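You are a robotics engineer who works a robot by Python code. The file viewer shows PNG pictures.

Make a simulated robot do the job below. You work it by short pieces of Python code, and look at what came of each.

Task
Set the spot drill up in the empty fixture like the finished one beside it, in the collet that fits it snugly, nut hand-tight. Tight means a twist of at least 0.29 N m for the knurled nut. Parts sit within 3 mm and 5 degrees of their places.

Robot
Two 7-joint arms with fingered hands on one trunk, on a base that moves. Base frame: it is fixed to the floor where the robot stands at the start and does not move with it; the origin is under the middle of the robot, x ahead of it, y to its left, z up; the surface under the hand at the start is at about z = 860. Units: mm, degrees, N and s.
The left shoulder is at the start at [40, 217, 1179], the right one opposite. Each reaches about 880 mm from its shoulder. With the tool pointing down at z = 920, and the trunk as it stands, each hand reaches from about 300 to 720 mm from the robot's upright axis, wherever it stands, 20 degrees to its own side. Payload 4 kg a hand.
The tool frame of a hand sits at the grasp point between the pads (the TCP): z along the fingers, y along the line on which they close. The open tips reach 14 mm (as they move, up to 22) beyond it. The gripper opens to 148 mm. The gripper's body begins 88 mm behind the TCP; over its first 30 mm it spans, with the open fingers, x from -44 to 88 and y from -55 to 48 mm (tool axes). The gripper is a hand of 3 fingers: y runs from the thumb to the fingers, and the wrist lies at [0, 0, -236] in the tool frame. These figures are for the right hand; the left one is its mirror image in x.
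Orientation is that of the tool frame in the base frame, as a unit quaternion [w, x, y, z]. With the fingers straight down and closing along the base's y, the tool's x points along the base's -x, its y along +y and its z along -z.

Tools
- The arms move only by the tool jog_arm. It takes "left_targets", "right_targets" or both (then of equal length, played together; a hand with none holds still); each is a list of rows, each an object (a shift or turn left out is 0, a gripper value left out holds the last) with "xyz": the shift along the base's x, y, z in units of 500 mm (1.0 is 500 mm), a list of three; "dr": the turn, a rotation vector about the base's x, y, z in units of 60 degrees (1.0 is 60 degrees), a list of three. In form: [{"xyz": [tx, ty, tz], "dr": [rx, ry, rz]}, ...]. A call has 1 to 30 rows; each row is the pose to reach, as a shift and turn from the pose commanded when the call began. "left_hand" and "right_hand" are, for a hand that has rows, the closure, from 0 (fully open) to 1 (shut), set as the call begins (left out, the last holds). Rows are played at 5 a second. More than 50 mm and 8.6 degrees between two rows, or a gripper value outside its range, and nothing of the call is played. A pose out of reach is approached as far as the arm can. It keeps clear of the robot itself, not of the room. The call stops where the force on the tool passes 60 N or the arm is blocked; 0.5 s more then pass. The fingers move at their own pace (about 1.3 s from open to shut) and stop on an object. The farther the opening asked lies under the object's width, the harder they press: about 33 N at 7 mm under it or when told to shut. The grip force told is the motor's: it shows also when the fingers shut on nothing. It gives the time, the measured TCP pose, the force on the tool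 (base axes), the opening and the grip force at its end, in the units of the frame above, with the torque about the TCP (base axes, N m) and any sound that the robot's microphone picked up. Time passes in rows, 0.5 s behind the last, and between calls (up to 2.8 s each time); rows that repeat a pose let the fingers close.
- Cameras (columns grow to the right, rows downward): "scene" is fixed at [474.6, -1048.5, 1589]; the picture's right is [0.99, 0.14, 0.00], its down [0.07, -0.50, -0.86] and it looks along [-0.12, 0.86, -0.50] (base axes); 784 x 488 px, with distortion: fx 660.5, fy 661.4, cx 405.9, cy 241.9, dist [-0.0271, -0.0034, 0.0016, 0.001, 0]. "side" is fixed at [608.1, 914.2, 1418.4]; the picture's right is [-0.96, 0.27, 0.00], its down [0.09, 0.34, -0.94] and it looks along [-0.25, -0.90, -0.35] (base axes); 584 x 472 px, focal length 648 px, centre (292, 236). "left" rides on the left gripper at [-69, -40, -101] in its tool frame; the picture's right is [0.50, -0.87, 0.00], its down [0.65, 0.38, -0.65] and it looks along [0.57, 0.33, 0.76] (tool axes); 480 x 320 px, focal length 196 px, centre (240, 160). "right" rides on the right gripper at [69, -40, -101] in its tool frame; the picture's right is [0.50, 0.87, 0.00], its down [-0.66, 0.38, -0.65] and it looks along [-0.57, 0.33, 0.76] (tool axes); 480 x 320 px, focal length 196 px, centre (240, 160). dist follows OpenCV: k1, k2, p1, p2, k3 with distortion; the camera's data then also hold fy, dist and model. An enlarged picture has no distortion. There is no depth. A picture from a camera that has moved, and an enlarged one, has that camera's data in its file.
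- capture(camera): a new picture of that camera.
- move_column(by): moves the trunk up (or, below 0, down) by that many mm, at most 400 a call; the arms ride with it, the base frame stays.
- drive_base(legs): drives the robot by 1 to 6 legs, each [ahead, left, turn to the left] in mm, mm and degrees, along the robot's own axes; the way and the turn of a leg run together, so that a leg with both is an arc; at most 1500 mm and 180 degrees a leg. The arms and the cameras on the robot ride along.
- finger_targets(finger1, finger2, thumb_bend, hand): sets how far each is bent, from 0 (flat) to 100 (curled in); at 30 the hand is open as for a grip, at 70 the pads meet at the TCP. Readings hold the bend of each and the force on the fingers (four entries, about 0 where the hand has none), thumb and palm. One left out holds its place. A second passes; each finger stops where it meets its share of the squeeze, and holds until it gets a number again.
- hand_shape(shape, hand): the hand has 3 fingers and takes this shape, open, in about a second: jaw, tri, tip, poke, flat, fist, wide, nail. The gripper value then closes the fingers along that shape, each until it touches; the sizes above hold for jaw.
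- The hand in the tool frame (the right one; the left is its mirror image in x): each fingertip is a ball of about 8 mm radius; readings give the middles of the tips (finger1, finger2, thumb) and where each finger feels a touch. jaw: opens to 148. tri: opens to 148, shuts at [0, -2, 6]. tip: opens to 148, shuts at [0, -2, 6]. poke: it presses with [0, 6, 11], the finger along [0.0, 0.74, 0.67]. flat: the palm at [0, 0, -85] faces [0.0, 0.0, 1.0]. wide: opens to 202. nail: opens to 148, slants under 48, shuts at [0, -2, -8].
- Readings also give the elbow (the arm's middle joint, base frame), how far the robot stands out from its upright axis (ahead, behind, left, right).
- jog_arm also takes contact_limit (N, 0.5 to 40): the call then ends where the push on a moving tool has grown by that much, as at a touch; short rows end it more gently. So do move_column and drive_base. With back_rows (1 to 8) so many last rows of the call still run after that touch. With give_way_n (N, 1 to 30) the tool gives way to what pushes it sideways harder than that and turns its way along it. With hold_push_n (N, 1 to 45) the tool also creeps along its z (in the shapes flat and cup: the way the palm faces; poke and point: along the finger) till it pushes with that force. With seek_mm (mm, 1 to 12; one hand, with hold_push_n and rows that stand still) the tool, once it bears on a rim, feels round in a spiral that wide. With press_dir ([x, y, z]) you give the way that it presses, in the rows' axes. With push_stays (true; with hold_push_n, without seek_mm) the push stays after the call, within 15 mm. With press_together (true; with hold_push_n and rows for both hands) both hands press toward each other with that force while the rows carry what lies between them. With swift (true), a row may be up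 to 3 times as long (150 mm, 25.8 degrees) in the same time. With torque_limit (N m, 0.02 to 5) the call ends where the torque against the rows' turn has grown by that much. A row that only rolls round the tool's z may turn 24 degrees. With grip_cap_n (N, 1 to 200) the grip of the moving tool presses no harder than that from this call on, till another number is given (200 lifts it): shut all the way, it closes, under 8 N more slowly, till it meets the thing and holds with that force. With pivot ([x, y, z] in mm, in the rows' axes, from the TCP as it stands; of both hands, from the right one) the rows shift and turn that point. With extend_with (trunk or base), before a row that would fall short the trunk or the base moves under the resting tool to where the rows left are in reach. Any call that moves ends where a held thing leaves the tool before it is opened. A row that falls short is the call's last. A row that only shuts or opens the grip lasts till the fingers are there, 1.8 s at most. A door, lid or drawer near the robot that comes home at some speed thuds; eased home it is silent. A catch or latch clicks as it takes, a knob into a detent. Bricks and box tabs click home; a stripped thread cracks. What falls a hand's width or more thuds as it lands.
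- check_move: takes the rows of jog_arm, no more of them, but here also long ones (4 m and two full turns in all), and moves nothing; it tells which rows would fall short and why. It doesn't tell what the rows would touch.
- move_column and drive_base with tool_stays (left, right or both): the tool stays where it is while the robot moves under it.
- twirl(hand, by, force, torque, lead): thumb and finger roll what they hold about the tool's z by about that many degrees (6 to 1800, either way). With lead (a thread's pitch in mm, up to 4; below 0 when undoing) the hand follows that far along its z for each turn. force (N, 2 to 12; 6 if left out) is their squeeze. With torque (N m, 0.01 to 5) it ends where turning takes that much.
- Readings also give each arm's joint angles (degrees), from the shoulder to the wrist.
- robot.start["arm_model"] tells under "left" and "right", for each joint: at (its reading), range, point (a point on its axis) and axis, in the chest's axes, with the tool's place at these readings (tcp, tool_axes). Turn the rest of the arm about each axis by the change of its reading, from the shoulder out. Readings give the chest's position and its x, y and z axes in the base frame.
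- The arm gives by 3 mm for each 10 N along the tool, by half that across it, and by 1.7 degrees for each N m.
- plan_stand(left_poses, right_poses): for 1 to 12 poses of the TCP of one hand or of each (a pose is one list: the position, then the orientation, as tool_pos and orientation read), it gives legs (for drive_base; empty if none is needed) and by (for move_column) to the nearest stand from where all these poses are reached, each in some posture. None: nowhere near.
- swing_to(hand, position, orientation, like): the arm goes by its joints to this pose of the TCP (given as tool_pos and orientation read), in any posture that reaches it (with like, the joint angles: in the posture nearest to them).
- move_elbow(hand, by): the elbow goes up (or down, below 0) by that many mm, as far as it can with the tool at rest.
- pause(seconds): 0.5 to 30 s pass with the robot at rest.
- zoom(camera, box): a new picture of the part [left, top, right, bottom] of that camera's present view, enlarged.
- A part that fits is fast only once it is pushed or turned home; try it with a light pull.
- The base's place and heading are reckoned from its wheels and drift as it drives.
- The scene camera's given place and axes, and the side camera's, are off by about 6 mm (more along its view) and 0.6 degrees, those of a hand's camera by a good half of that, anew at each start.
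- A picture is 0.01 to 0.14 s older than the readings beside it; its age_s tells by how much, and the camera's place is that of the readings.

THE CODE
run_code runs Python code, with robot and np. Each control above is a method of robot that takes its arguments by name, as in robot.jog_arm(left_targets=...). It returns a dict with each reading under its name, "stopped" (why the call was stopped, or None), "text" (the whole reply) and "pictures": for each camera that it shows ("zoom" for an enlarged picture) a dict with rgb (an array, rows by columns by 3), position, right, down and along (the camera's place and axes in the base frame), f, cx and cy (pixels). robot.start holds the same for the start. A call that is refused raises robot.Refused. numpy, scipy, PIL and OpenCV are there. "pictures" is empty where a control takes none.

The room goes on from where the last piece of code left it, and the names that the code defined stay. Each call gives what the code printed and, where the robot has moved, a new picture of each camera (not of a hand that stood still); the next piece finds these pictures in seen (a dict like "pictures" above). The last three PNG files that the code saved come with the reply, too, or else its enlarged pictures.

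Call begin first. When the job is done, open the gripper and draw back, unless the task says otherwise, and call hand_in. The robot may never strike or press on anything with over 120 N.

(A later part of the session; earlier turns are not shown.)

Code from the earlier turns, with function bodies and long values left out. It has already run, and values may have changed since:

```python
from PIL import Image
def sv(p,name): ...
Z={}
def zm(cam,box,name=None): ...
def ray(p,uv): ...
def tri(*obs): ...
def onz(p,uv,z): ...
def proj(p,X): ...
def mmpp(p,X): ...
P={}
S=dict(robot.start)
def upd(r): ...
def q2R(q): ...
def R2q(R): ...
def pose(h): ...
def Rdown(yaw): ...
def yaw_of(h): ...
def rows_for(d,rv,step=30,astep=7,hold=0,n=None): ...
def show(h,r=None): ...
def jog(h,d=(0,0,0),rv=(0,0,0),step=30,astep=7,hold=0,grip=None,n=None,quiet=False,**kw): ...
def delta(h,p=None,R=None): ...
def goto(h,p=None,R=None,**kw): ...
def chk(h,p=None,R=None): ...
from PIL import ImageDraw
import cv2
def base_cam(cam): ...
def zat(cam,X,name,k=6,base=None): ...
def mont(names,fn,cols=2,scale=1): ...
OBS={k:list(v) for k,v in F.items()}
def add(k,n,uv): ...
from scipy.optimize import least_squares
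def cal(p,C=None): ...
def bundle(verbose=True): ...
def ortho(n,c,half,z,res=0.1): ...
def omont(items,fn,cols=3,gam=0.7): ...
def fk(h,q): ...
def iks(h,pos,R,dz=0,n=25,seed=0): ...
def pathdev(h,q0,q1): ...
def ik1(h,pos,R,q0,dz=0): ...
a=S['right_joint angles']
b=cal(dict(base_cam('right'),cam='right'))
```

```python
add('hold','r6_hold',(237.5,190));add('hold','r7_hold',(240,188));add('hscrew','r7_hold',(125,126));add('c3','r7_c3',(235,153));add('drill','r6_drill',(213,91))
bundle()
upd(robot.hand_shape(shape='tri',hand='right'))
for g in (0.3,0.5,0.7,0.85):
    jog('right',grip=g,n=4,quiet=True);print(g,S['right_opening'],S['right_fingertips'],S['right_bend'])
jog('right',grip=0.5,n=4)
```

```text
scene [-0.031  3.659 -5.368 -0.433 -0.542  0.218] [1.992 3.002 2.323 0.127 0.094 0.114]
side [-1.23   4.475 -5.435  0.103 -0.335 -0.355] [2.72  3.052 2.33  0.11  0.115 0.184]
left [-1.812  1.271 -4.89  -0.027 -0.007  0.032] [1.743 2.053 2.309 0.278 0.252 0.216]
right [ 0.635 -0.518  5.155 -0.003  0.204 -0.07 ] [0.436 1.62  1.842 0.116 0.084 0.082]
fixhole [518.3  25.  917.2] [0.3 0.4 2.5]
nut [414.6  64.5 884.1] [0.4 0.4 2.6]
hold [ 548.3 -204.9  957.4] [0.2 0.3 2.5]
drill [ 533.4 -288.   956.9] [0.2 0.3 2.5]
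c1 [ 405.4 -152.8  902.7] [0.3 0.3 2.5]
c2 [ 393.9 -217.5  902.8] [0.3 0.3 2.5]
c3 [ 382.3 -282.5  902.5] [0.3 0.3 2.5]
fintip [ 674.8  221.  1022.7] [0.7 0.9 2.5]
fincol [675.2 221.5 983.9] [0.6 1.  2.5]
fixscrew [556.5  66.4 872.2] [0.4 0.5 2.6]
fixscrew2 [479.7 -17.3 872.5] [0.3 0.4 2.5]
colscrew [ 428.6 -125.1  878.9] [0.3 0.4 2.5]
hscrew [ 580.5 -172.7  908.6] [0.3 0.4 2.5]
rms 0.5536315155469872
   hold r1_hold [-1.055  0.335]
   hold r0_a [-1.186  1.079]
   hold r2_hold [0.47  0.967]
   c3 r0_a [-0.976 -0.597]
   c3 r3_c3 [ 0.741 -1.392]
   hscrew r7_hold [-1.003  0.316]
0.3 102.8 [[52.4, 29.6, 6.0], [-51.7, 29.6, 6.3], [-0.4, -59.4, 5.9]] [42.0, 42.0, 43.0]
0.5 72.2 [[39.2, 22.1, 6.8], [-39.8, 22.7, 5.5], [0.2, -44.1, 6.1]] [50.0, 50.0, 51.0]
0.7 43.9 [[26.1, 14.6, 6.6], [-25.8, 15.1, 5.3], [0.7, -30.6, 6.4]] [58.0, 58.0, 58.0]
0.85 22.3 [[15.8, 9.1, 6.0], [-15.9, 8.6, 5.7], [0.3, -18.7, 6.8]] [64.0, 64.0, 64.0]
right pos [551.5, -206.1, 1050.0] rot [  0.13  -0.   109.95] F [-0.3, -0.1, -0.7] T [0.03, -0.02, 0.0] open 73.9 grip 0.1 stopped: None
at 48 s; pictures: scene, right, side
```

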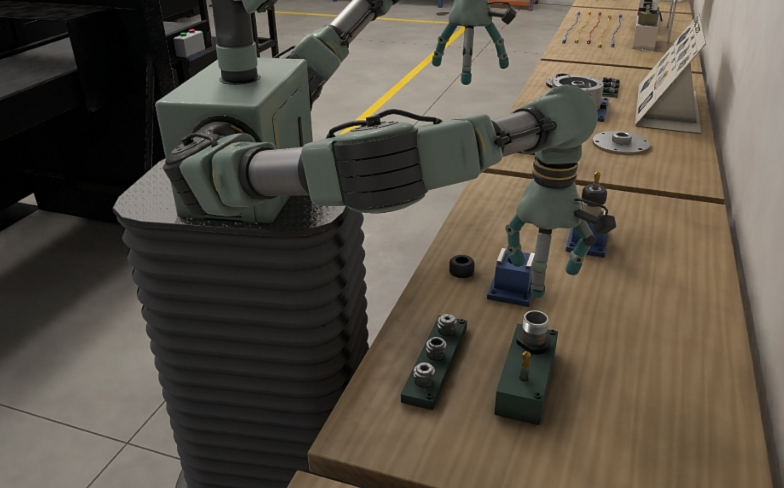

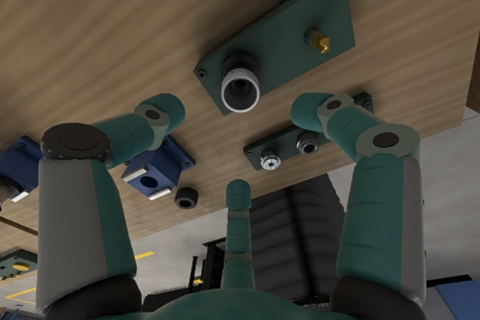

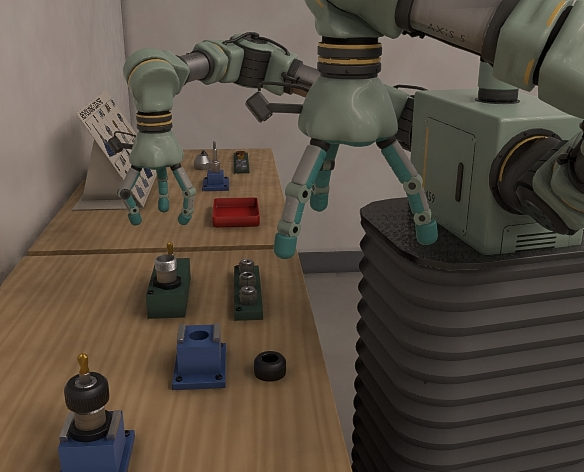

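```python
def fine(h,p,R,tol=0.4,atol=0.3,it=4,**kw):
    for i in range(it):
        d,rv=delta(h,p,R)
        if np.linalg.norm(d)<tol and np.linalg.norm(rv)<atol: break
        r=jog(h,d,rv,hold=2,quiet=True,**kw)
        if r['stopped']: break
    show(h)
H=P['hold'].copy()
jog('right',grip=0.56,n=3,quiet=True)
fine('right',[H[0],H[1],990],Rdown(110),step=20)
goto('right',[H[0],H[1],951],Rdown(110),step=8,contact_limit=6,hold=1)
fine('right',[H[0],H[1],951],Rdown(110),step=8)
def look(X,tag,cams=('scene','side','right'),k=(6,6,2.5)):
    ns=[]
    for c,kk in zip(cams,k):
        b=cal(dict(base_cam(c),cam=c));zat(c,X,tag+'_'+c,k=kk,base=b);ns.append(tag+'_'+c)
    mont(ns,'m.png')
    return ns
look(H-[0,0,10],'g1')
```

```text
right pos [548.1, -203.2, 991.6] rot [  0.13  -0.   109.95] F [0.1, 0.4, 0.1] T [-0.02, 0.0, -0.01] open 64.2 grip 0.0 stopped: None
right pos [548.1, -207.2, 951.3] rot [ -0.27   0.4  109.95] F [0.2, 0.5, 1.2] T [0.01, 0.0, -0.03] open 64.2 grip 0.0 stopped: None
right pos [547.9, -205.4, 950.7] rot [ -0.27  -0.   109.95] F [0.1, 0.1, 0.2] T [0.02, 0.02, 0.02] open 64.2 grip 0.0 stopped: None
at 57 s; pictures: scene, right, side, m.png
```

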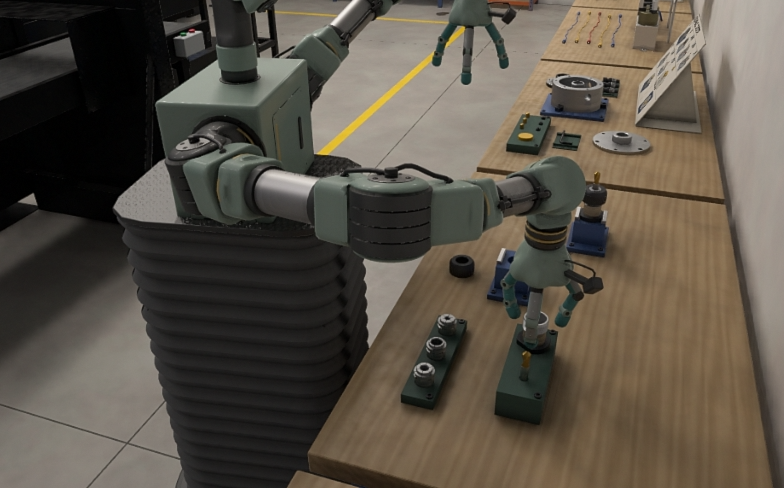

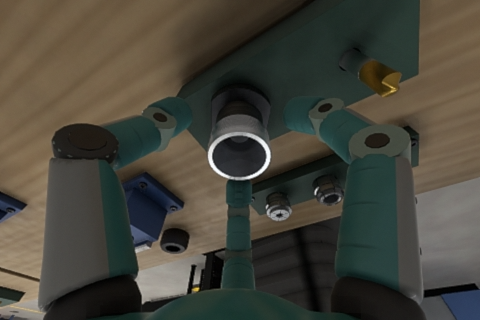

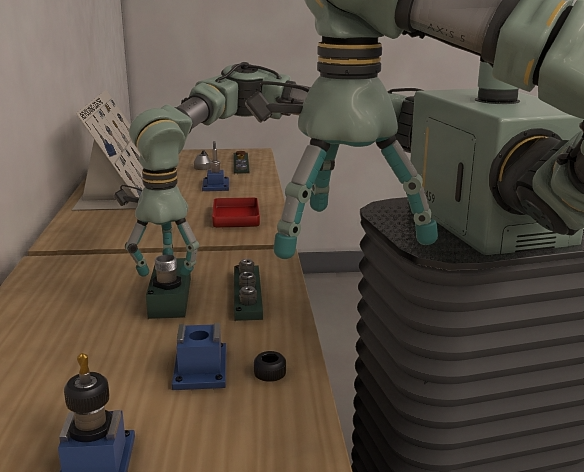

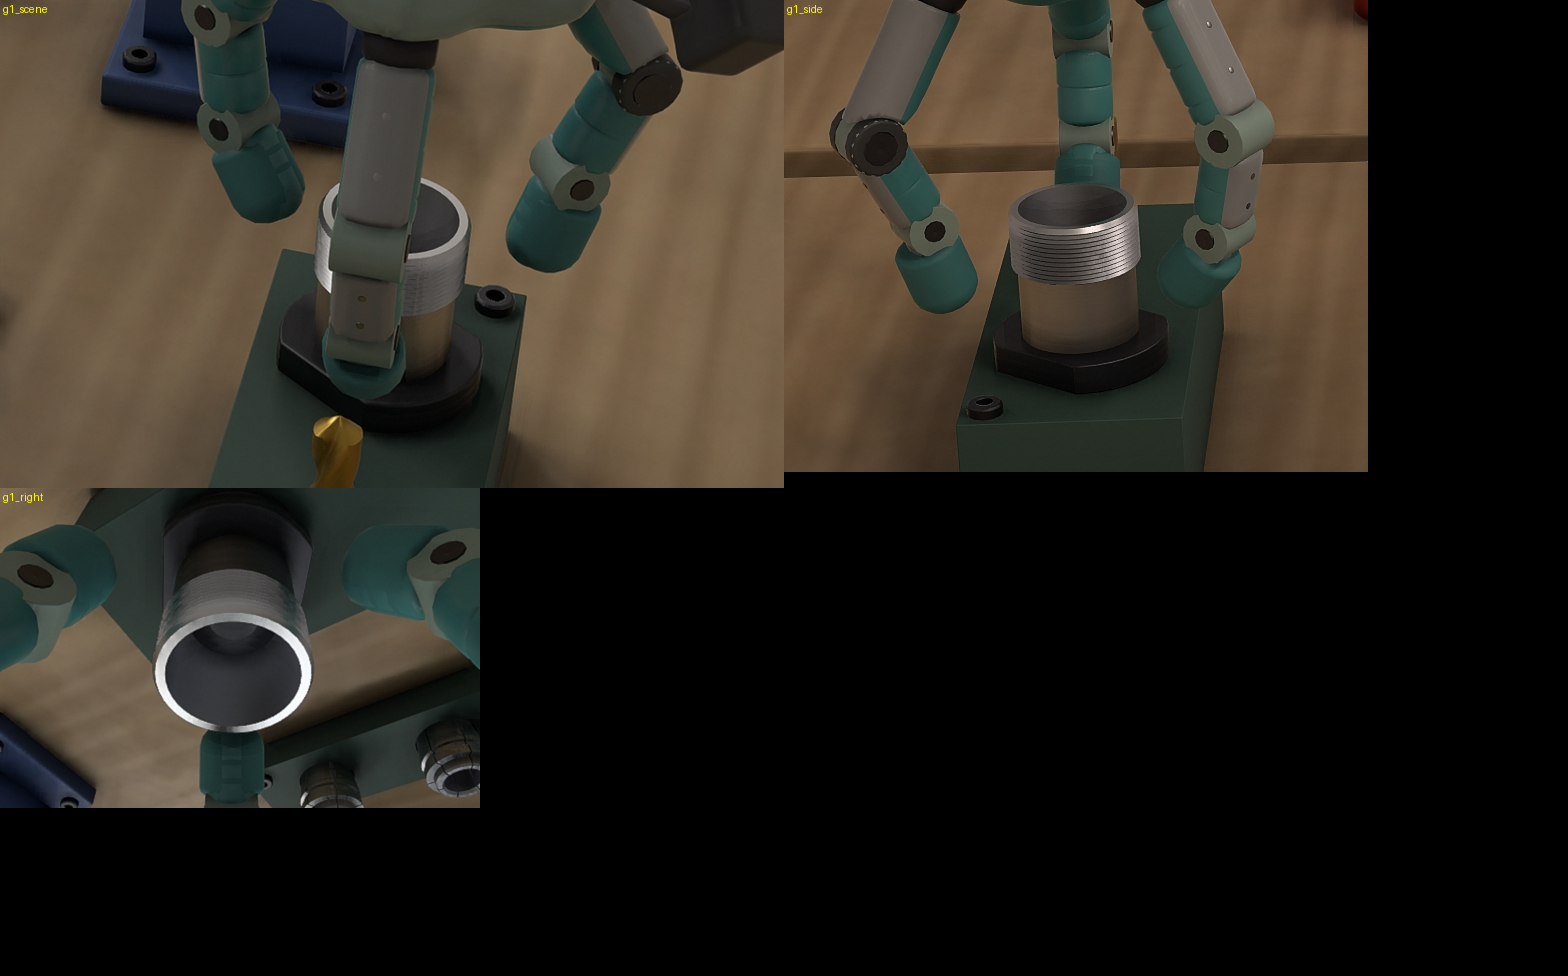

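```python
def mont(names,fn,cols=2,scale=1):
    ims=[Image.fromarray(np.asarray(Z[n]['rgb']).astype(np.uint8)) for n in names]
    if scale!=1: ims=[i.resize((int(i.width*scale),int(i.height*scale)),Image.BICUBIC) for i in ims]
    rows=[ims[i:i+cols] for i in range(0,len(ims),cols)]
    M=Image.new('RGB',(max(sum(i.width for i in r) for r in rows),sum(max(i.height for i in r) for r in rows)));y=0;j=0
    for r in rows:
        x=0
        for im in r: ImageDraw.Draw(im).text((3,3),names[j],fill=(255,255,0));M.paste(im,(x,y));x+=im.width;j+=1
        y+=max(i.height for i in r)
    M.save(fn)
def look(X,tag,cams=('scene','side','right'),k=(6,6,2.5)):
    ns=[]
    for c,kk in zip(cams,k):
        b=cal(dict(base_cam(c),cam=c));zat(c,X,tag+'_'+c,k=kk,base=b);ns.append(tag+'_'+c)
        sv(Z[ns[-1]],ns[-1]+'.png')
    return ns
def circ(h='right'):
    t=np.array(S[h+'_fingertips']);A=np.c_[2*t[:,:2],np.ones(3)];s=np.linalg.solve(A,(t[:,:2]**2).sum(1));return s[:2],np.sqrt(s[2]+s[0]**2+s[1]**2),t[:,2]
jog('right',[0.3,0.3,2],hold=2)
jog('right',grip=1.0,n=6,grip_cap_n=25)
print(S['text']);print(circ())
```

```text
right pos [547.1, -205.1, 952.7] rot [ -0.27  -0.   109.95] F [-0.1, -0.7, -0.1] T [0.02, -0.03, -0.03] open 64.2 grip 0.0 stopped: None
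right pos [546.6, -204.7, 952.2] rot [ -0.27  -0.   109.95] F [0.3, -0.4, 0.1] T [-0.05, -0.03, 0.0] open 34.0 grip 24.8 stopped: None
time: 61.5
left_tool_pos: [396.6, 330.7, 1199.4]
left_orientation: [0.0, 0.001, 1.0, -0.002]
left_force: [1.0, 1.2, -0.1]
left_mean force: [-0.03, -0.02, 0.0]
left_ft_torque: [-0.02, 0.01, 0.0]
left_opening: 148.0
left_grasp_force: 0.1
left_shape: jaw
left_bend: [30.0, 30.0, 30.0]
left_finger forces: [0.0, 0.0, 0.0, 0.0, 0.0, 0.0]
left_fingertips: [[-71.1, 41.1, 5.9], [70.6, 41.6, 5.5], [-0.3, -82.4, 4.9]]
left_joint angles: [138.7, 56.7, -107.7, 103.8, -109.6, 135.4, -93.0]
left_elbow: [195.8, 507.9, 1341.4]
right_tool_pos: [546.6, -204.7, 952.2]
right_orientation: [0.0, 0.819, -0.574, 0.002]
right_force: [0.3, -0.4, 0.1]
right_mean force: [0.25, -0.38, -0.01]
right_ft_torque: [-0.05, -0.03, 0.0]
right_opening: 34.0
right_grasp_force: 24.8
right_shape: tri
right_bend: [61.0, 61.0, 61.0]
right_finger forces: [22.4, 20.8, 0.0, 0.1, 22.3, 0.0]
right_fingertips: [[22.5, 13.0, 6.1], [-21.1, 11.8, 5.1], [0.2, -22.7, 5.8]]
right_touch: [[18.3, 10.3, 6.0], [-16.5, 9.5, 4.7], [0.3, -19.0, 4.9]]
right_joint angles: [101.5, 35.2, -106.9, 90.0, -109.6, 95.4, 3.8]
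right_elbow: [351.6, -404.0, 1233.0]
right joints allow a turn about the tool's z of: [200.0, -170.0]
trunk travel left (down, up): [-350.0, 156.0]
robot x, y, heading: [-3.9, 3.5, 0.0]
stands out: [633.0, 276.0, 581.0, 479.0]
chest position: [6.1, 0.5, 1178.9]
chest axes: [[1.0, 0.0, -0.0048], [0.0, 1.0, -0.0003], [0.0048, 0.0003, 1.0]]
(array([0.997, 1.617]), np.float64(24.330190031541818), array([6.1, 5.1, 5.8]))
at 61 s; pictures: scene, right, side
```

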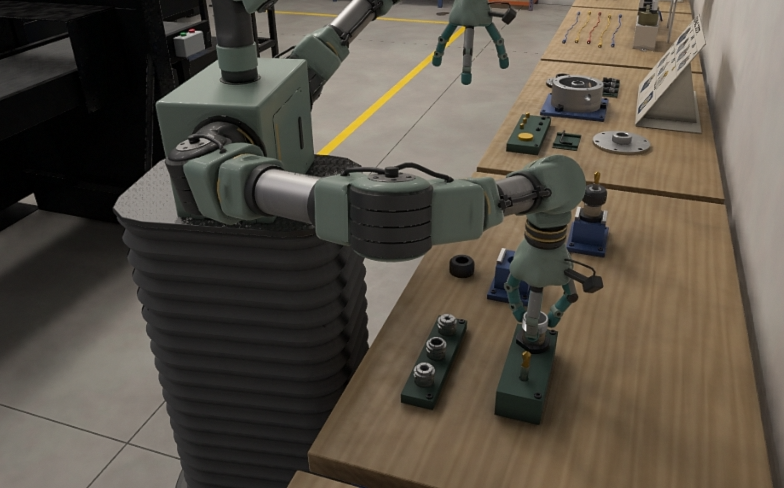

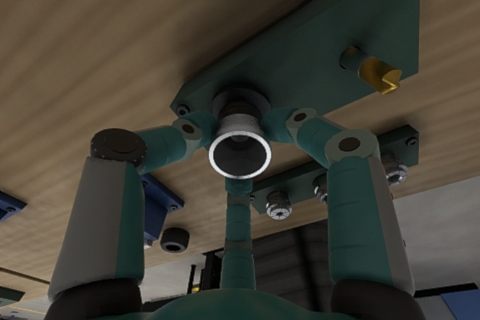

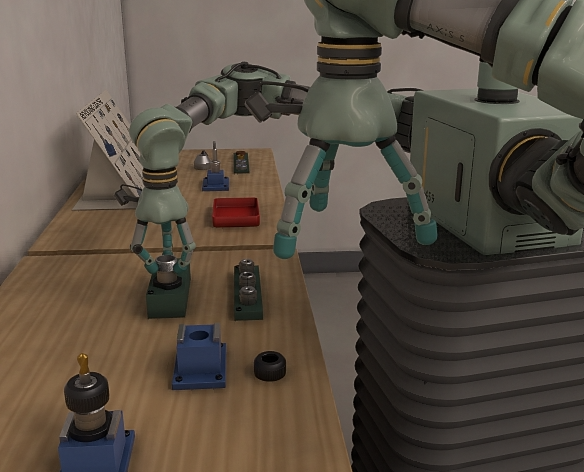

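```python
G_hold=pose('right')
jog('right',[0,0,8],step=2,hold=3);print(S.get('right_mean force'))
r=jog('right',[0,0,62],step=5,hold=3,contact_limit=10);print(S.get('right_mean force'),circ())
p,R=pose('right')
look(p-[0,0,45],'g2',k=(5,5,2.5))
```

```text
right pos [547.8, -202.7, 960.9] rot [ -0.27  -0.   109.95] F [0.0, -1.2, -6.8] T [-0.1, 0.0, 0.02] open 34.0 grip 25.4 stopped: None
[-0.19, -0.18, -5.91]
right pos [548.2, -203.0, 1024.7] rot [  0.27   0.13 110.04] F [0.0, 0.8, -5.8] T [0.01, 0.02, 0.01] open 33.9 grip 25.2 stopped: None
[-0.26, 0.19, -5.63] (array([0.997, 1.617]), np.float64(24.330190031541818), array([6.1, 5.1, 5.8]))
at 67 s; pictures: scene, right, side, g2_scene.png, g2_side.png, g2_right.png
```

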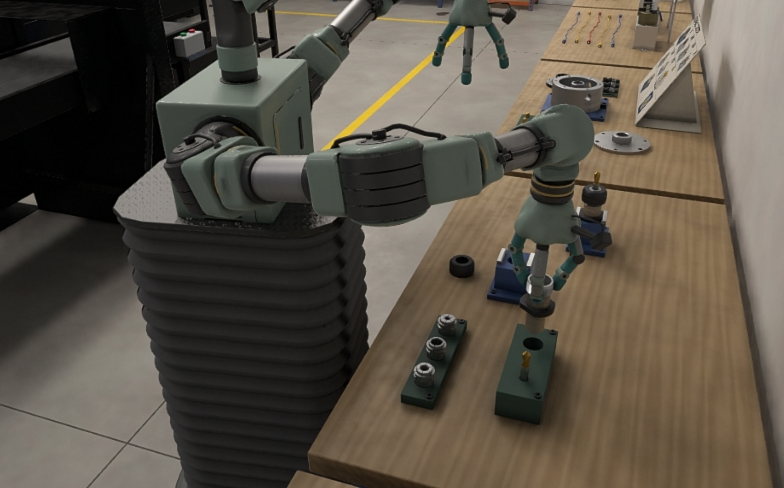

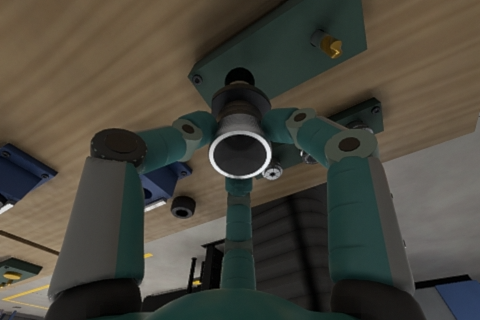

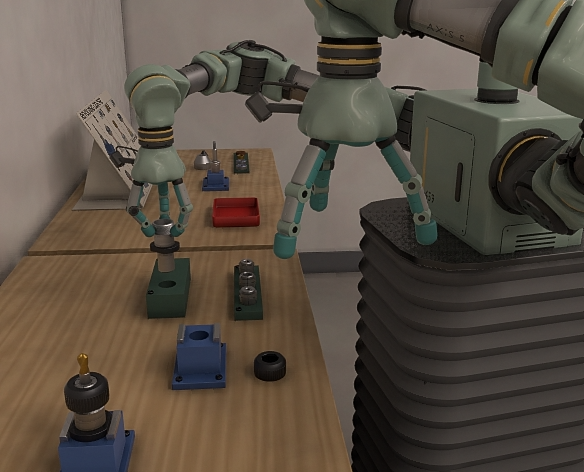

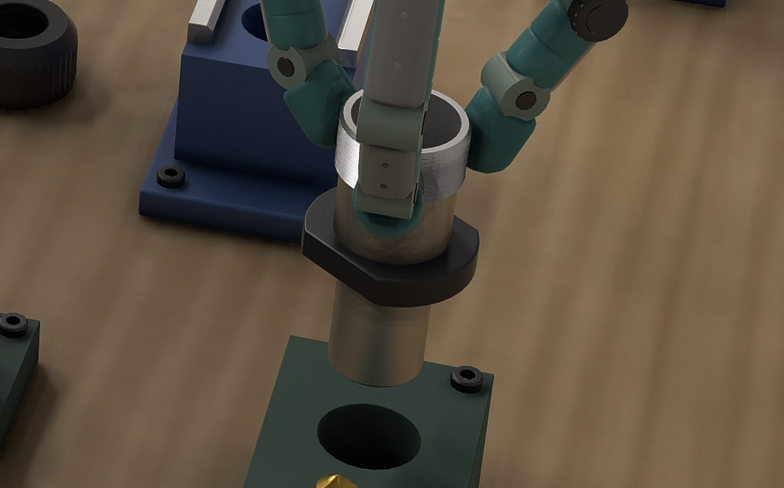

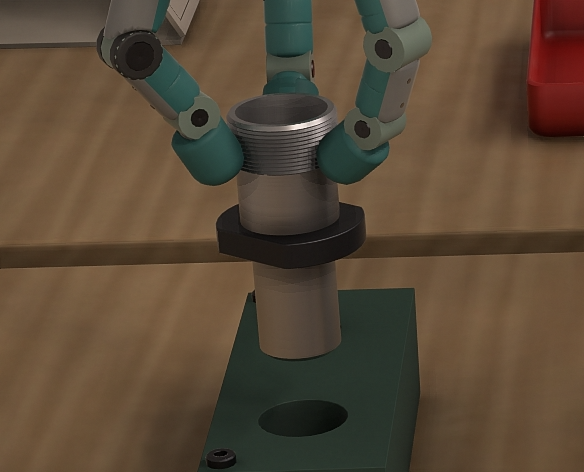

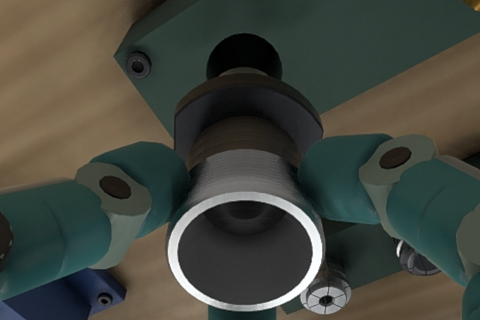

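```python
FX=P['fixhole'].copy()
jog('right',[0,0,35],step=12)
goto('right',[FX[0]-1,FX[1],1058],Rdown(55),step=20,astep=5,hold=2)
fine('right',[FX[0]-1,FX[1],1025],Rdown(55),step=8,it=2)
print(S['right_joint angles'],circ())
look(FX+[0,0,35],'g3',k=(6,6,3))
```

```text
right pos [547.1, -203.1, 1058.1] rot [  0.27   0.13 110.04] F [0.4, -0.2, -6.0] T [-0.03, -0.03, -0.02] open 33.9 grip 25.2 stopped: None
right pos [519.4, 24.1, 1057.0] rot [-0.48  0.12 55.03] F [-0.5, -1.2, -4.6] T [0.02, -0.03, 0.01] open 34.0 grip 24.5 stopped: None
right pos [516.8, 25.4, 1024.8] rot [ 0.    0.   54.92] F [-0.6, -0.6, -4.7] T [0.01, -0.01, -0.01] open 33.9 grip 25.1 stopped: None
[104.3, 7.0, -96.6, 80.0, -109.1, 106.2, 73.2] (array([0.997, 1.617]), np.float64(24.330190031541818), array([6.1, 5.1, 5.8]))
at 74 s; pictures: scene, right, side, g3_scene.png, g3_side.png, g3_right.png
```

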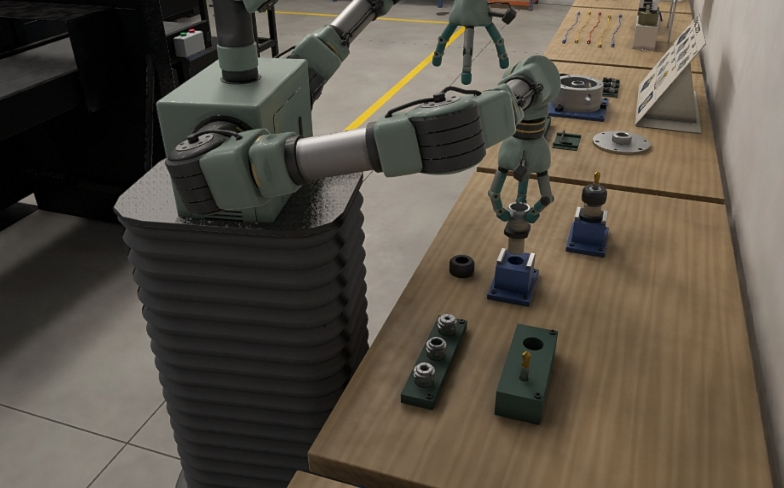

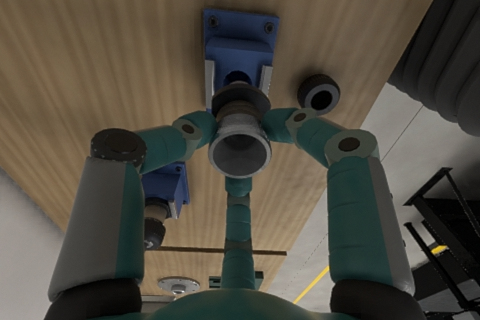

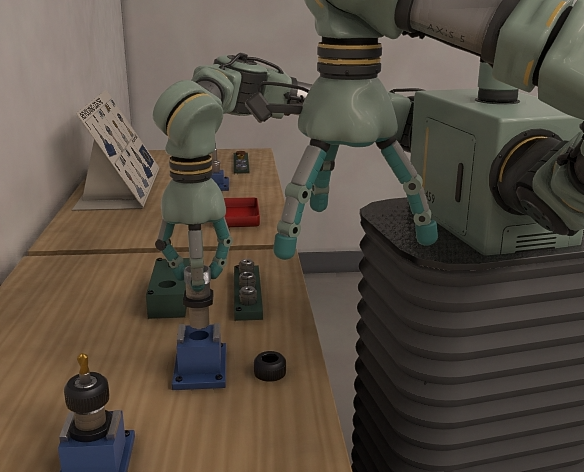

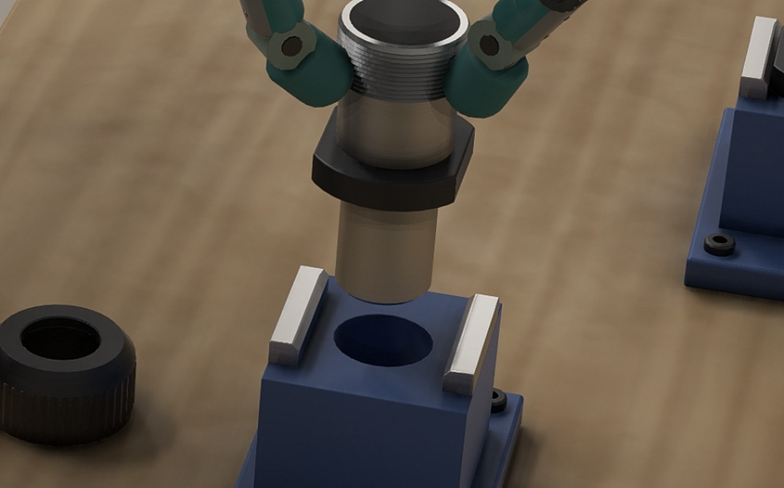

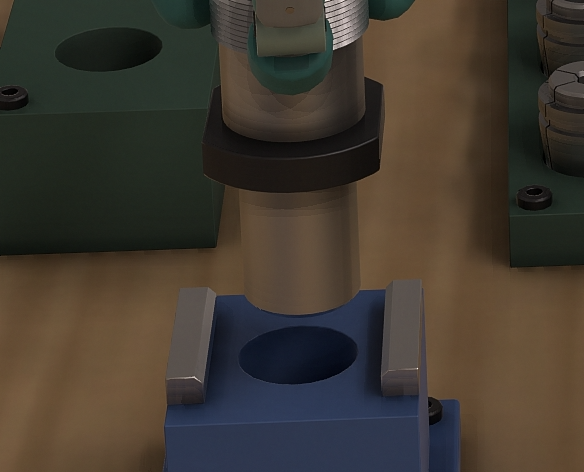

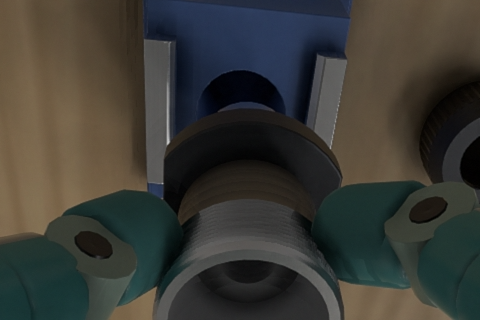

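```python
from scipy.ndimage import map_coordinates,gaussian_filter
def cpts(c,r,ang):
    a=np.radians(ang);return np.c_[c[0]+r*np.cos(a),c[1]+r*np.sin(a),np.full(len(a),c[2])]
def projN(p,X):
    V=X-p['position'];w=V@p['along'];return np.c_[p['cx']+p['f']*(V@p['right'])/w,p['cy']+p['f']*(V@p['down'])/w]
def arc(p,c,kind,half=75):
    az=np.degrees(np.arctan2(p['position'][1]-c[1],p['position'][0]-c[0]))
    if kind=='full': return np.arange(0,360,4.)
    if kind=='near': return az+np.arange(-half,half+1,3.)
    if kind=='far': return az+180+np.arange(-half,half+1,3.)
    return az+np.concatenate([np.arange(a,b+1,3.) for a,b in kind])
def edges(p,uv,nrm,w):
    img=gaussian_filter(np.asarray(p['rgb']).astype(float)**0.5,(0.8,0.8,0));ts=np.arange(-w,w+.01,0.25)
    Q=uv[:,None,:]+ts[None,:,None]*nrm[:,None,:]-0.5
    prof=np.stack([map_coordinates(img[...,ch],[Q[...,1],Q[...,0]],order=1,mode='nearest') for ch in range(3)],-1)
    g=np.linalg.norm(np.gradient(prof,axis=1),axis=2);j=g.argmax(1)
    ok=(uv[:,0]>2)&(uv[:,1]>2)&(uv[:,0]<img.shape[1]-2)&(uv[:,1]<img.shape[0]-2)&(j>0)&(j<len(ts)-1)
    return uv+ts[j][:,None]*nrm,ok
def fitc(views,c,r,ws=(6,3,2),fixr=False,fixz=False,half=75):
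    x=np.r_[c,r].astype(float);x00=x.copy()
    for w in ws:
        D=[]
        for n,kind in views:
            p=cal(Z[n]);a=arc(p,x,kind,half);uv=projN(p,cpts(x,x[3],a));t=projN(p,cpts(x,x[3],a+.5))-uv;nr=np.c_[t[:,1],-t[:,0]];nr/=np.linalg.norm(nr,axis=1)[:,None]
            e,ok=edges(p,uv,nr,w);D.append((p,a[ok],e[ok],nr[ok]))
        f=lambda y:np.r_[np.concatenate([((projN(p,cpts(y,y[3],a))-e)*nr).sum(1) for p,a,e,nr in D]),(y[3]-x00[3])*(100 if fixr else 0),(y[2]-x00[2])*(100 if fixz else 0)]
        s=least_squares(f,x,loss='cauchy',f_scale=0.7 if w<5 else 1.5);x=s.x
    print('fit',x.round(2),'median px',np.median(abs(s.fun)).round(2));return x
def over(names,circles,fn,X,halfmm=40,out=500,gam=0.6):
    ims=[]
    for n in names:
        p=cal(Z[n]);u,v=proj(p,X);hp=halfmm/mmpp(p,X);s=out/(2*hp)
        M=np.array([[s,0,-(u-hp)*s+0.5*s-0.5],[0,s,-(v-hp)*s+0.5*s-0.5]]);a=cv2.warpAffine(np.asarray(p['rgb']).astype(np.uint8),M,(out,out),flags=cv2.INTER_CUBIC)
        im=Image.fromarray((255*(a/255.)**gam).astype(np.uint8));d=ImageDraw.Draw(im)
        for i,c in enumerate(circles):
            uv=(projN(p,cpts(c,c[3],np.arange(0,360,6.)))-[u-hp,v-hp])*s
            for q in uv: d.ellipse([q[0]-1.3,q[1]-1.3,q[0]+.3,q[1]+.3],fill=[(255,0,0),(0,255,0),(0,200,255),(255,255,0)][i%4])
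        d.text((3,3),n,fill=(255,255,0));ims.append(im)
    M=Image.new('RGB',(out*len(ims),out))
    for i,im in enumerate(ims): M.paste(im,(i*out,0))
    M.save(fn)
hole=fitc([('g3_scene','full'),('g3_side','full')],FX,15.3)
c0,e=tri((cal(Z['g3_scene']),(383,277)),(cal(Z['g3_side']),(302,286)));print(c0,e)
sh=fitc([('g3_scene','near'),('g3_side','near')],c0,14.7)
c1,e=tri((cal(Z['g3_scene']),(404,13)),(cal(Z['g3_side']),(302,286)))
over(['g3_scene','g3_side'],[hole,sh],'m.png',FX+[0,0,12],halfmm=30,out=600)
```

```text
fit [518.32  24.53 917.05  15.39] median px 0.24
[516.647  27.469 938.508] [0.11, 0.11]
fit [516.47  26.82 937.64  14.65] median px 0.29
at 74 s; pictures: m.png
```

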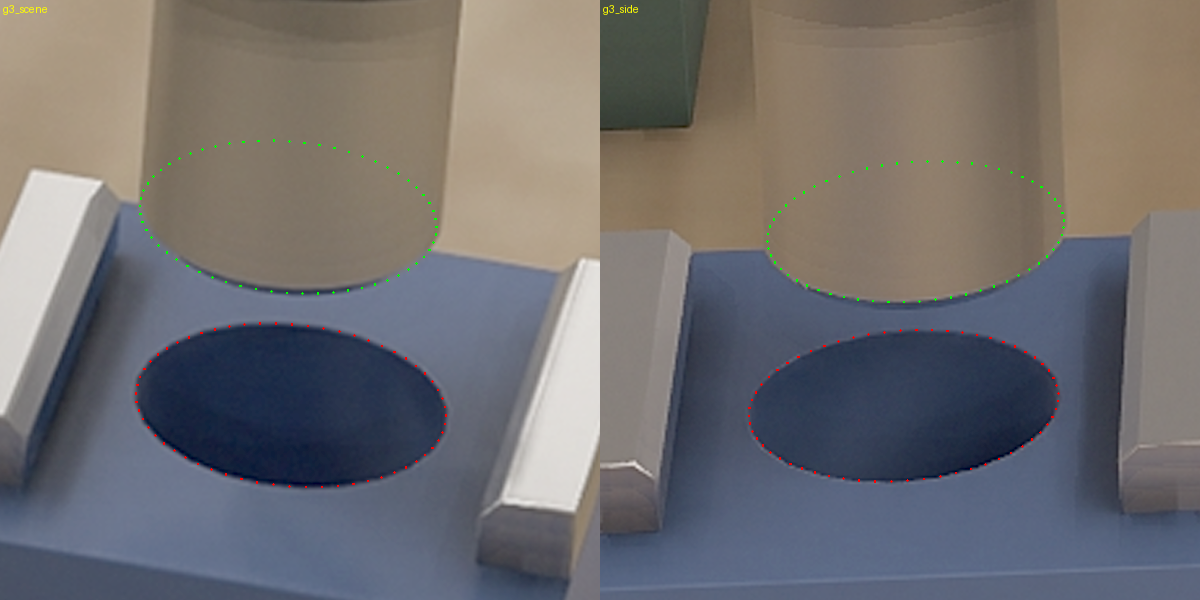

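```python
p0,R0=pose('right');off_sh=np.array([516.47,27.1,937.6])-p0
jog('right',[1.85,-2.6,-12],step=4,hold=3,contact_limit=4)
p,R=pose('right')
look(FX+[0,0,48],'g4',k=(5.5,4.6,3))
sh=fitc([('g4_scene','near'),('g4_side','near')],p+off_sh,14.7)
top=fitc([('g4_scene','full'),('g4_side',[(60,300)])],p+[-1,0,5],16.3)
over(['g4_scene','g4_side'],[hole,sh,top],'m.png',FX+[0,0,50],halfmm=65,out=750)
```

```text
right pos [517.5, 23.0, 1013.1] rot [ 0.    0.   54.92] F [-0.1, -0.1, -6.1] T [-0.04, 0.02, 0.0] open 34.0 grip 24.7 stopped: None
fit [518.22  24.67 925.12  14.62] median px 0.31
fit [ 517.95   24.14 1017.51   16.54] median px 0.24
at 75 s; pictures: scene, right, side, g4_side.png, g4_right.png, m.png
```

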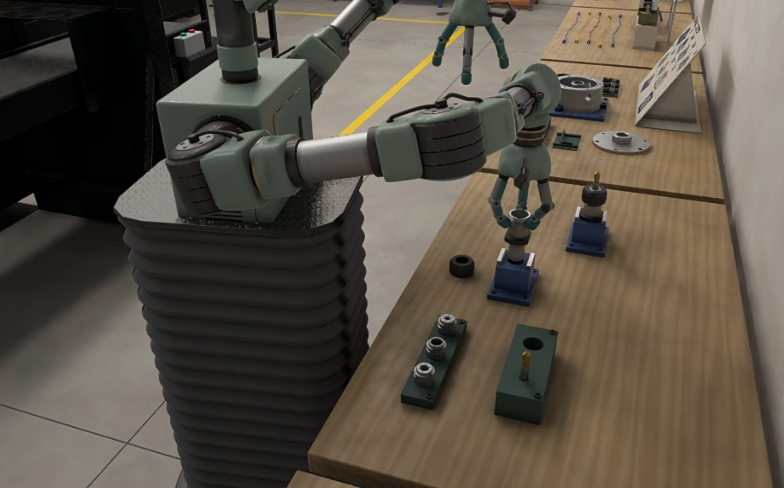

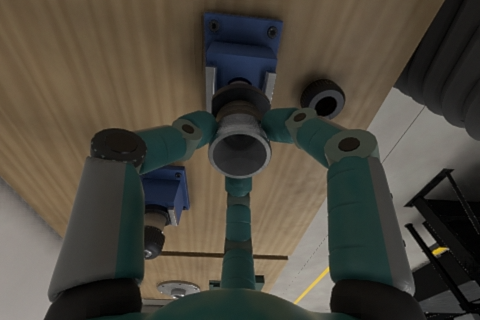

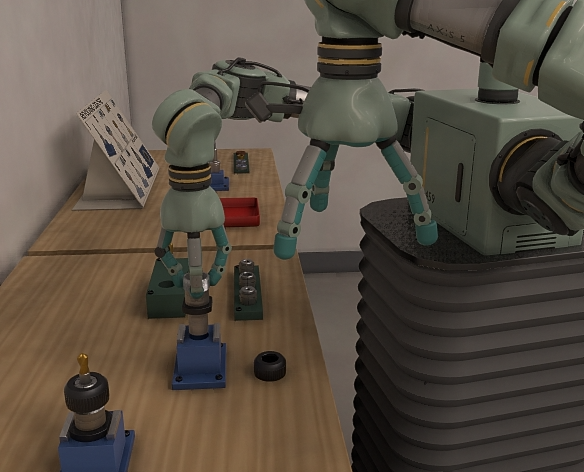

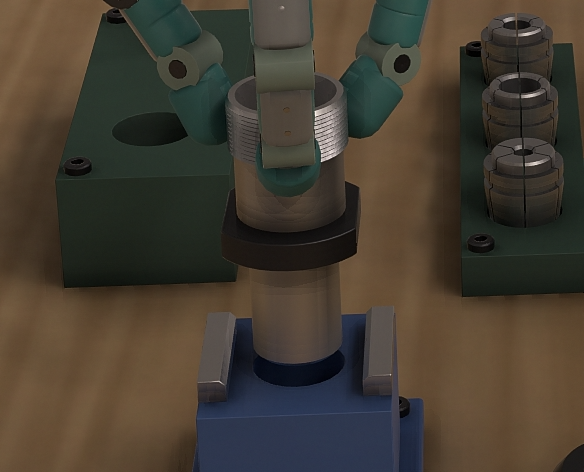

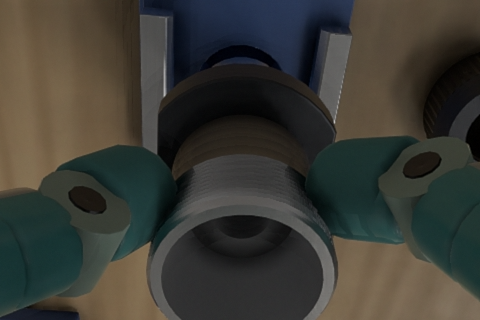

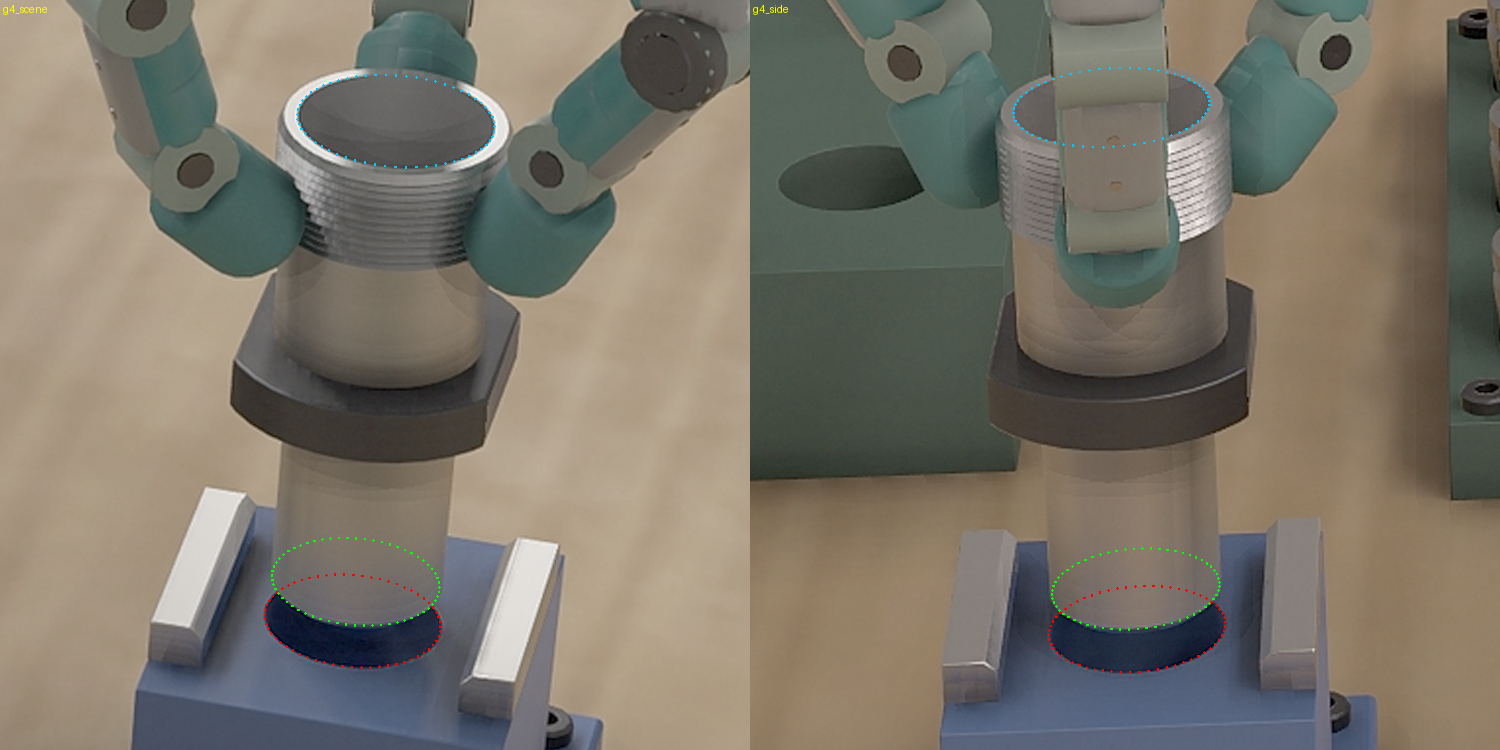

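```python
z0=pose('right')[0][2]
r=jog('right',[0,0,-20],step=2,hold=2,contact_limit=5);print(z0-pose('right')[0][2])
if not r['stopped']:
    r=jog('right',[0,0,-15],step=2,hold=3,contact_limit=5);print(z0-pose('right')[0][2],S.get('right_mean force'))
look(FX+[0,0,25],'g5',k=(6,6,3))
```

```text
right pos [517.7, 22.8, 991.7] rot [ 0.    0.   54.92] F [-0.3, -0.4, -5.4] T [-0.04, 0.01, 0.04] open 34.0 grip 25.0 stopped: None
21.399999999999977
right pos [517.5, 22.8, 979.2] rot [ 0.    0.12 54.92] F [0.0, -0.9, -5.8] T [-0.01, 0.0, -0.03] open 34.0 grip 25.1 stopped: None
33.89999999999998 [0.19, -0.2, -5.92]
at 81 s; pictures: scene, right, side, g5_scene.png, g5_side.png, g5_right.png
```

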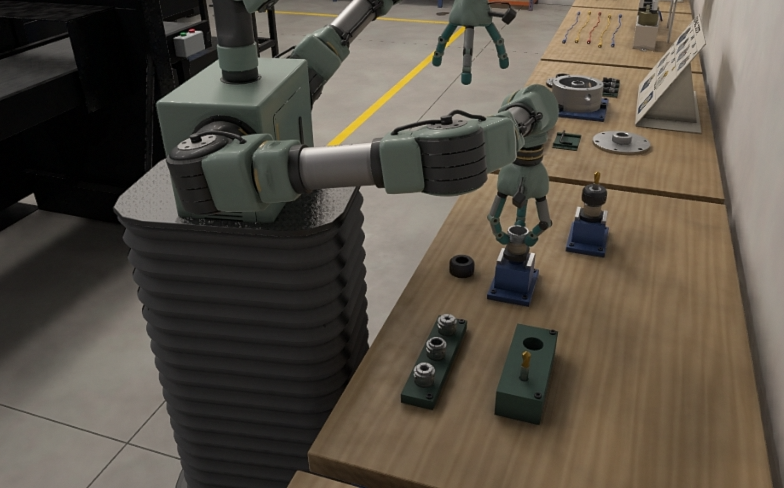

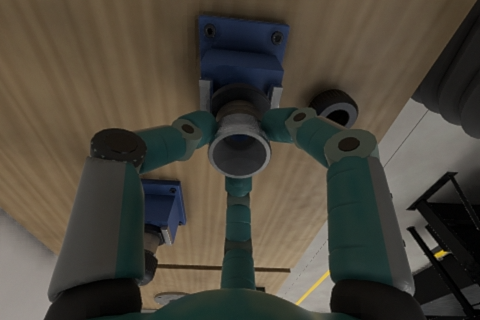

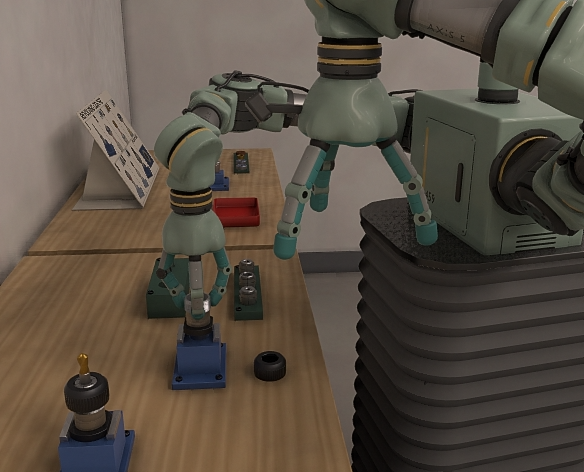

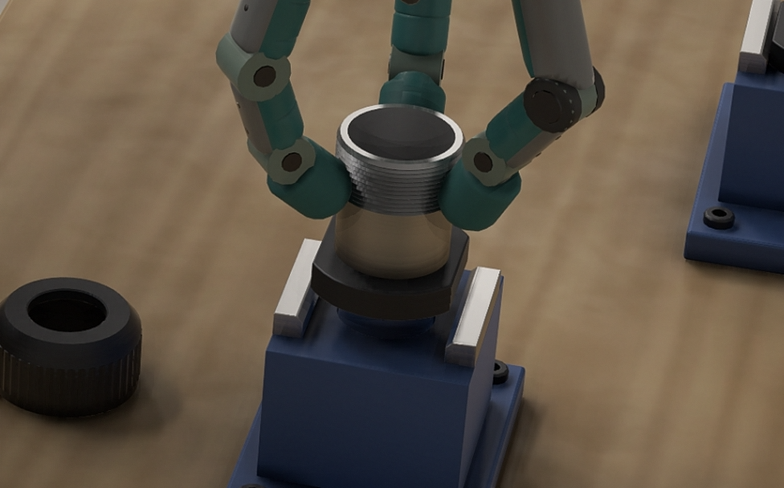

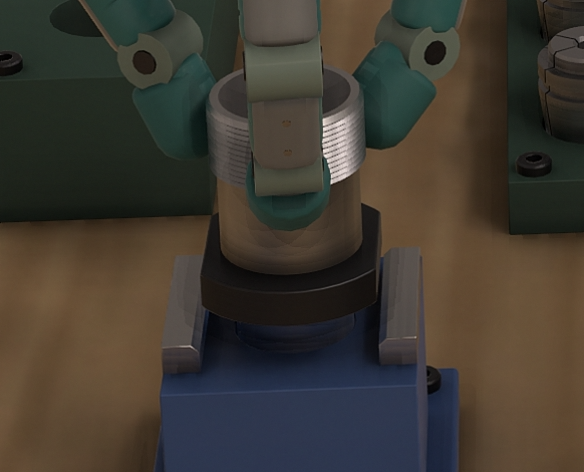

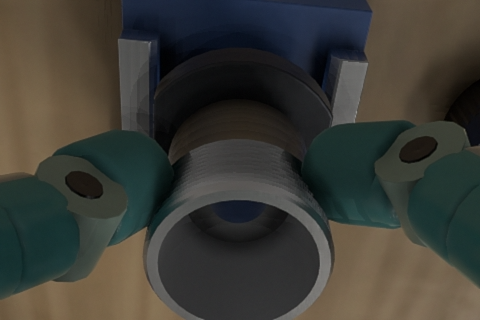

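```python
r=jog('right',[0,0,-20],step=1.5,hold=2,contact_limit=8);print(z0-pose('right')[0][2])
upd(robot.pause(seconds=0.5));show('right');print(S.get('right_mean force'))
look(FX+[0,0,25],'g6',k=(6,6,3))
```

```text
right pos [516.8, 23.6, 965.2] rot [ 0.    0.12 54.92] F [2.2, 0.6, -2.6] T [-0.06, -0.01, 0.0] open 34.5 grip 24.6 stopped: stopped in row 14 (right hand): the force on the tool changed by as much as was asked; the commanded pose now lies on the row's line, as far along as the tool got
47.89999999999998
right pos [516.7, 23.5, 965.2] rot [ 0.    0.12 54.92] F [1.3, 0.8, -3.0] T [-0.05, 0.01, -0.01] open 34.5 grip 25.7 stopped: None
[1.36, 0.32, -2.98]
at 85 s; pictures: scene, right, side, g6_scene.png, g6_side.png, g6_right.png
```

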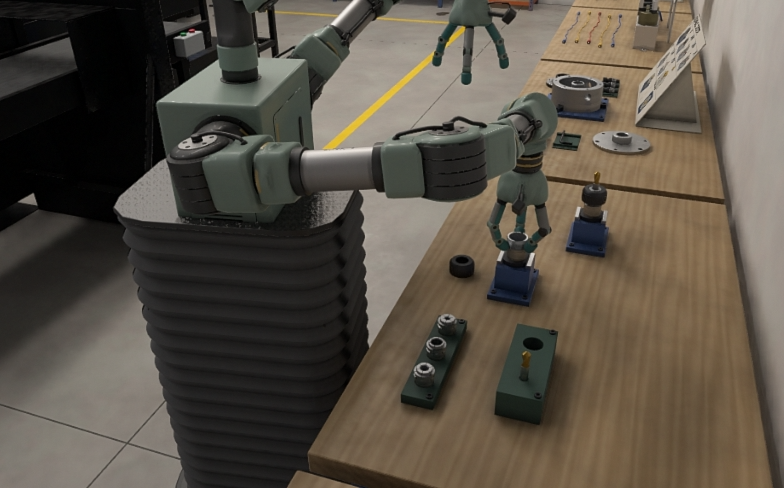

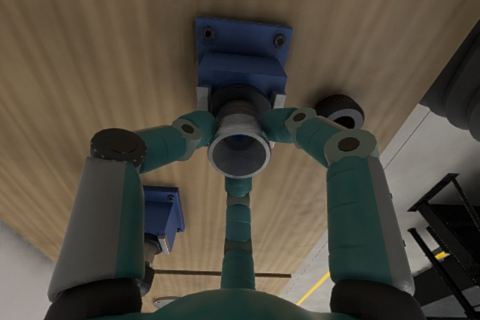

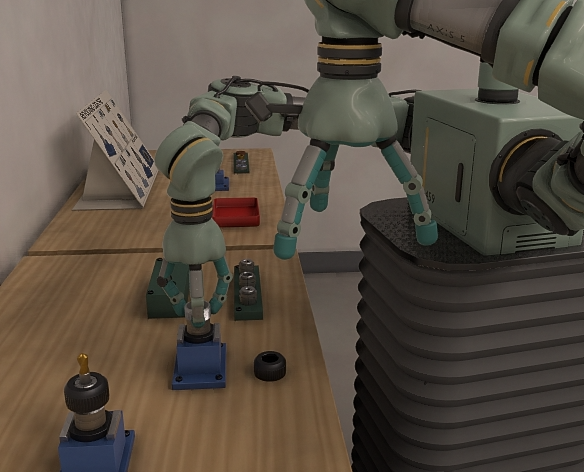

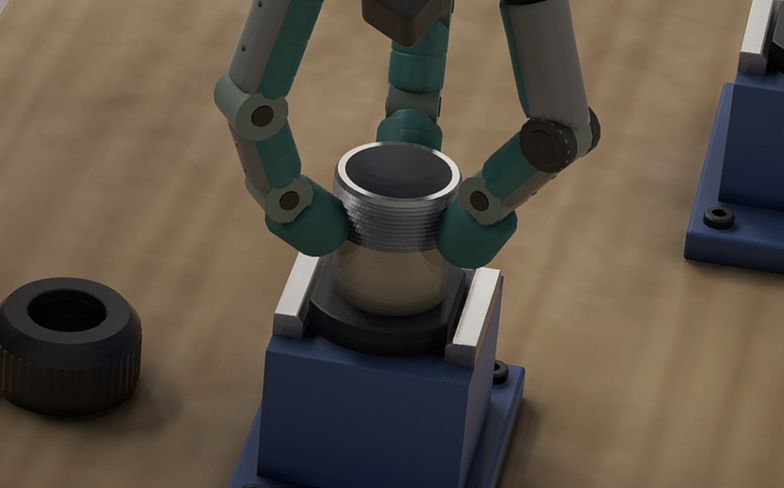

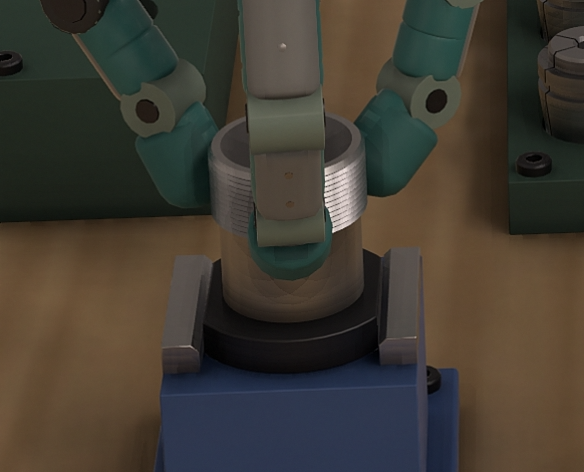

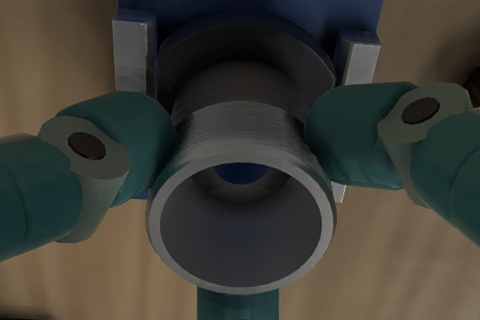

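```python
r=jog('right',[0.4,0,-3],step=0.5,hold=2,contact_limit=8)
r=jog('right',grip=0.56,n=5)
jog('right',[0,0,60],step=10,hold=1,contact_limit=8)
look(FX+[0,0,35],'g7',k=(6,6,3))
HT=fitc([('g7_scene','full'),('g7_side','full')],FX+[0,0,52],16.5)
HTr=fitc([('g7_right','full')],HT[:3],16.5,fixz=True)
over(['g7_scene','g7_side'],[HT],'m.png',FX+[0,0,30],halfmm=45,out=600)
```

```text
right pos [517.0, 23.7, 964.8] rot [ 0.    0.12 54.92] F [-1.5, -0.4, 3.1] T [-0.07, 0.02, -0.02] open 34.3 grip 24.8 stopped: None
right pos [517.0, 23.4, 965.4] rot [ 0.    0.   54.92] F [-1.3, 1.5, 0.0] T [0.01, -0.01, 0.01] open 64.7 grip 0.0 stopped: None
right pos [516.7, 22.2, 1021.3] rot [ 0.    0.   54.92] F [1.6, 0.8, 0.1] T [0.03, -0.03, -0.01] open 64.7 grip 0.0 stopped: None
fit [518.34  24.63 969.1   16.52] median px 0.22
fit [519.2   26.19 969.1   16.5 ] median px 0.13
at 93 s; pictures: scene, right, side, g7_side.png, g7_right.png, m.png
```

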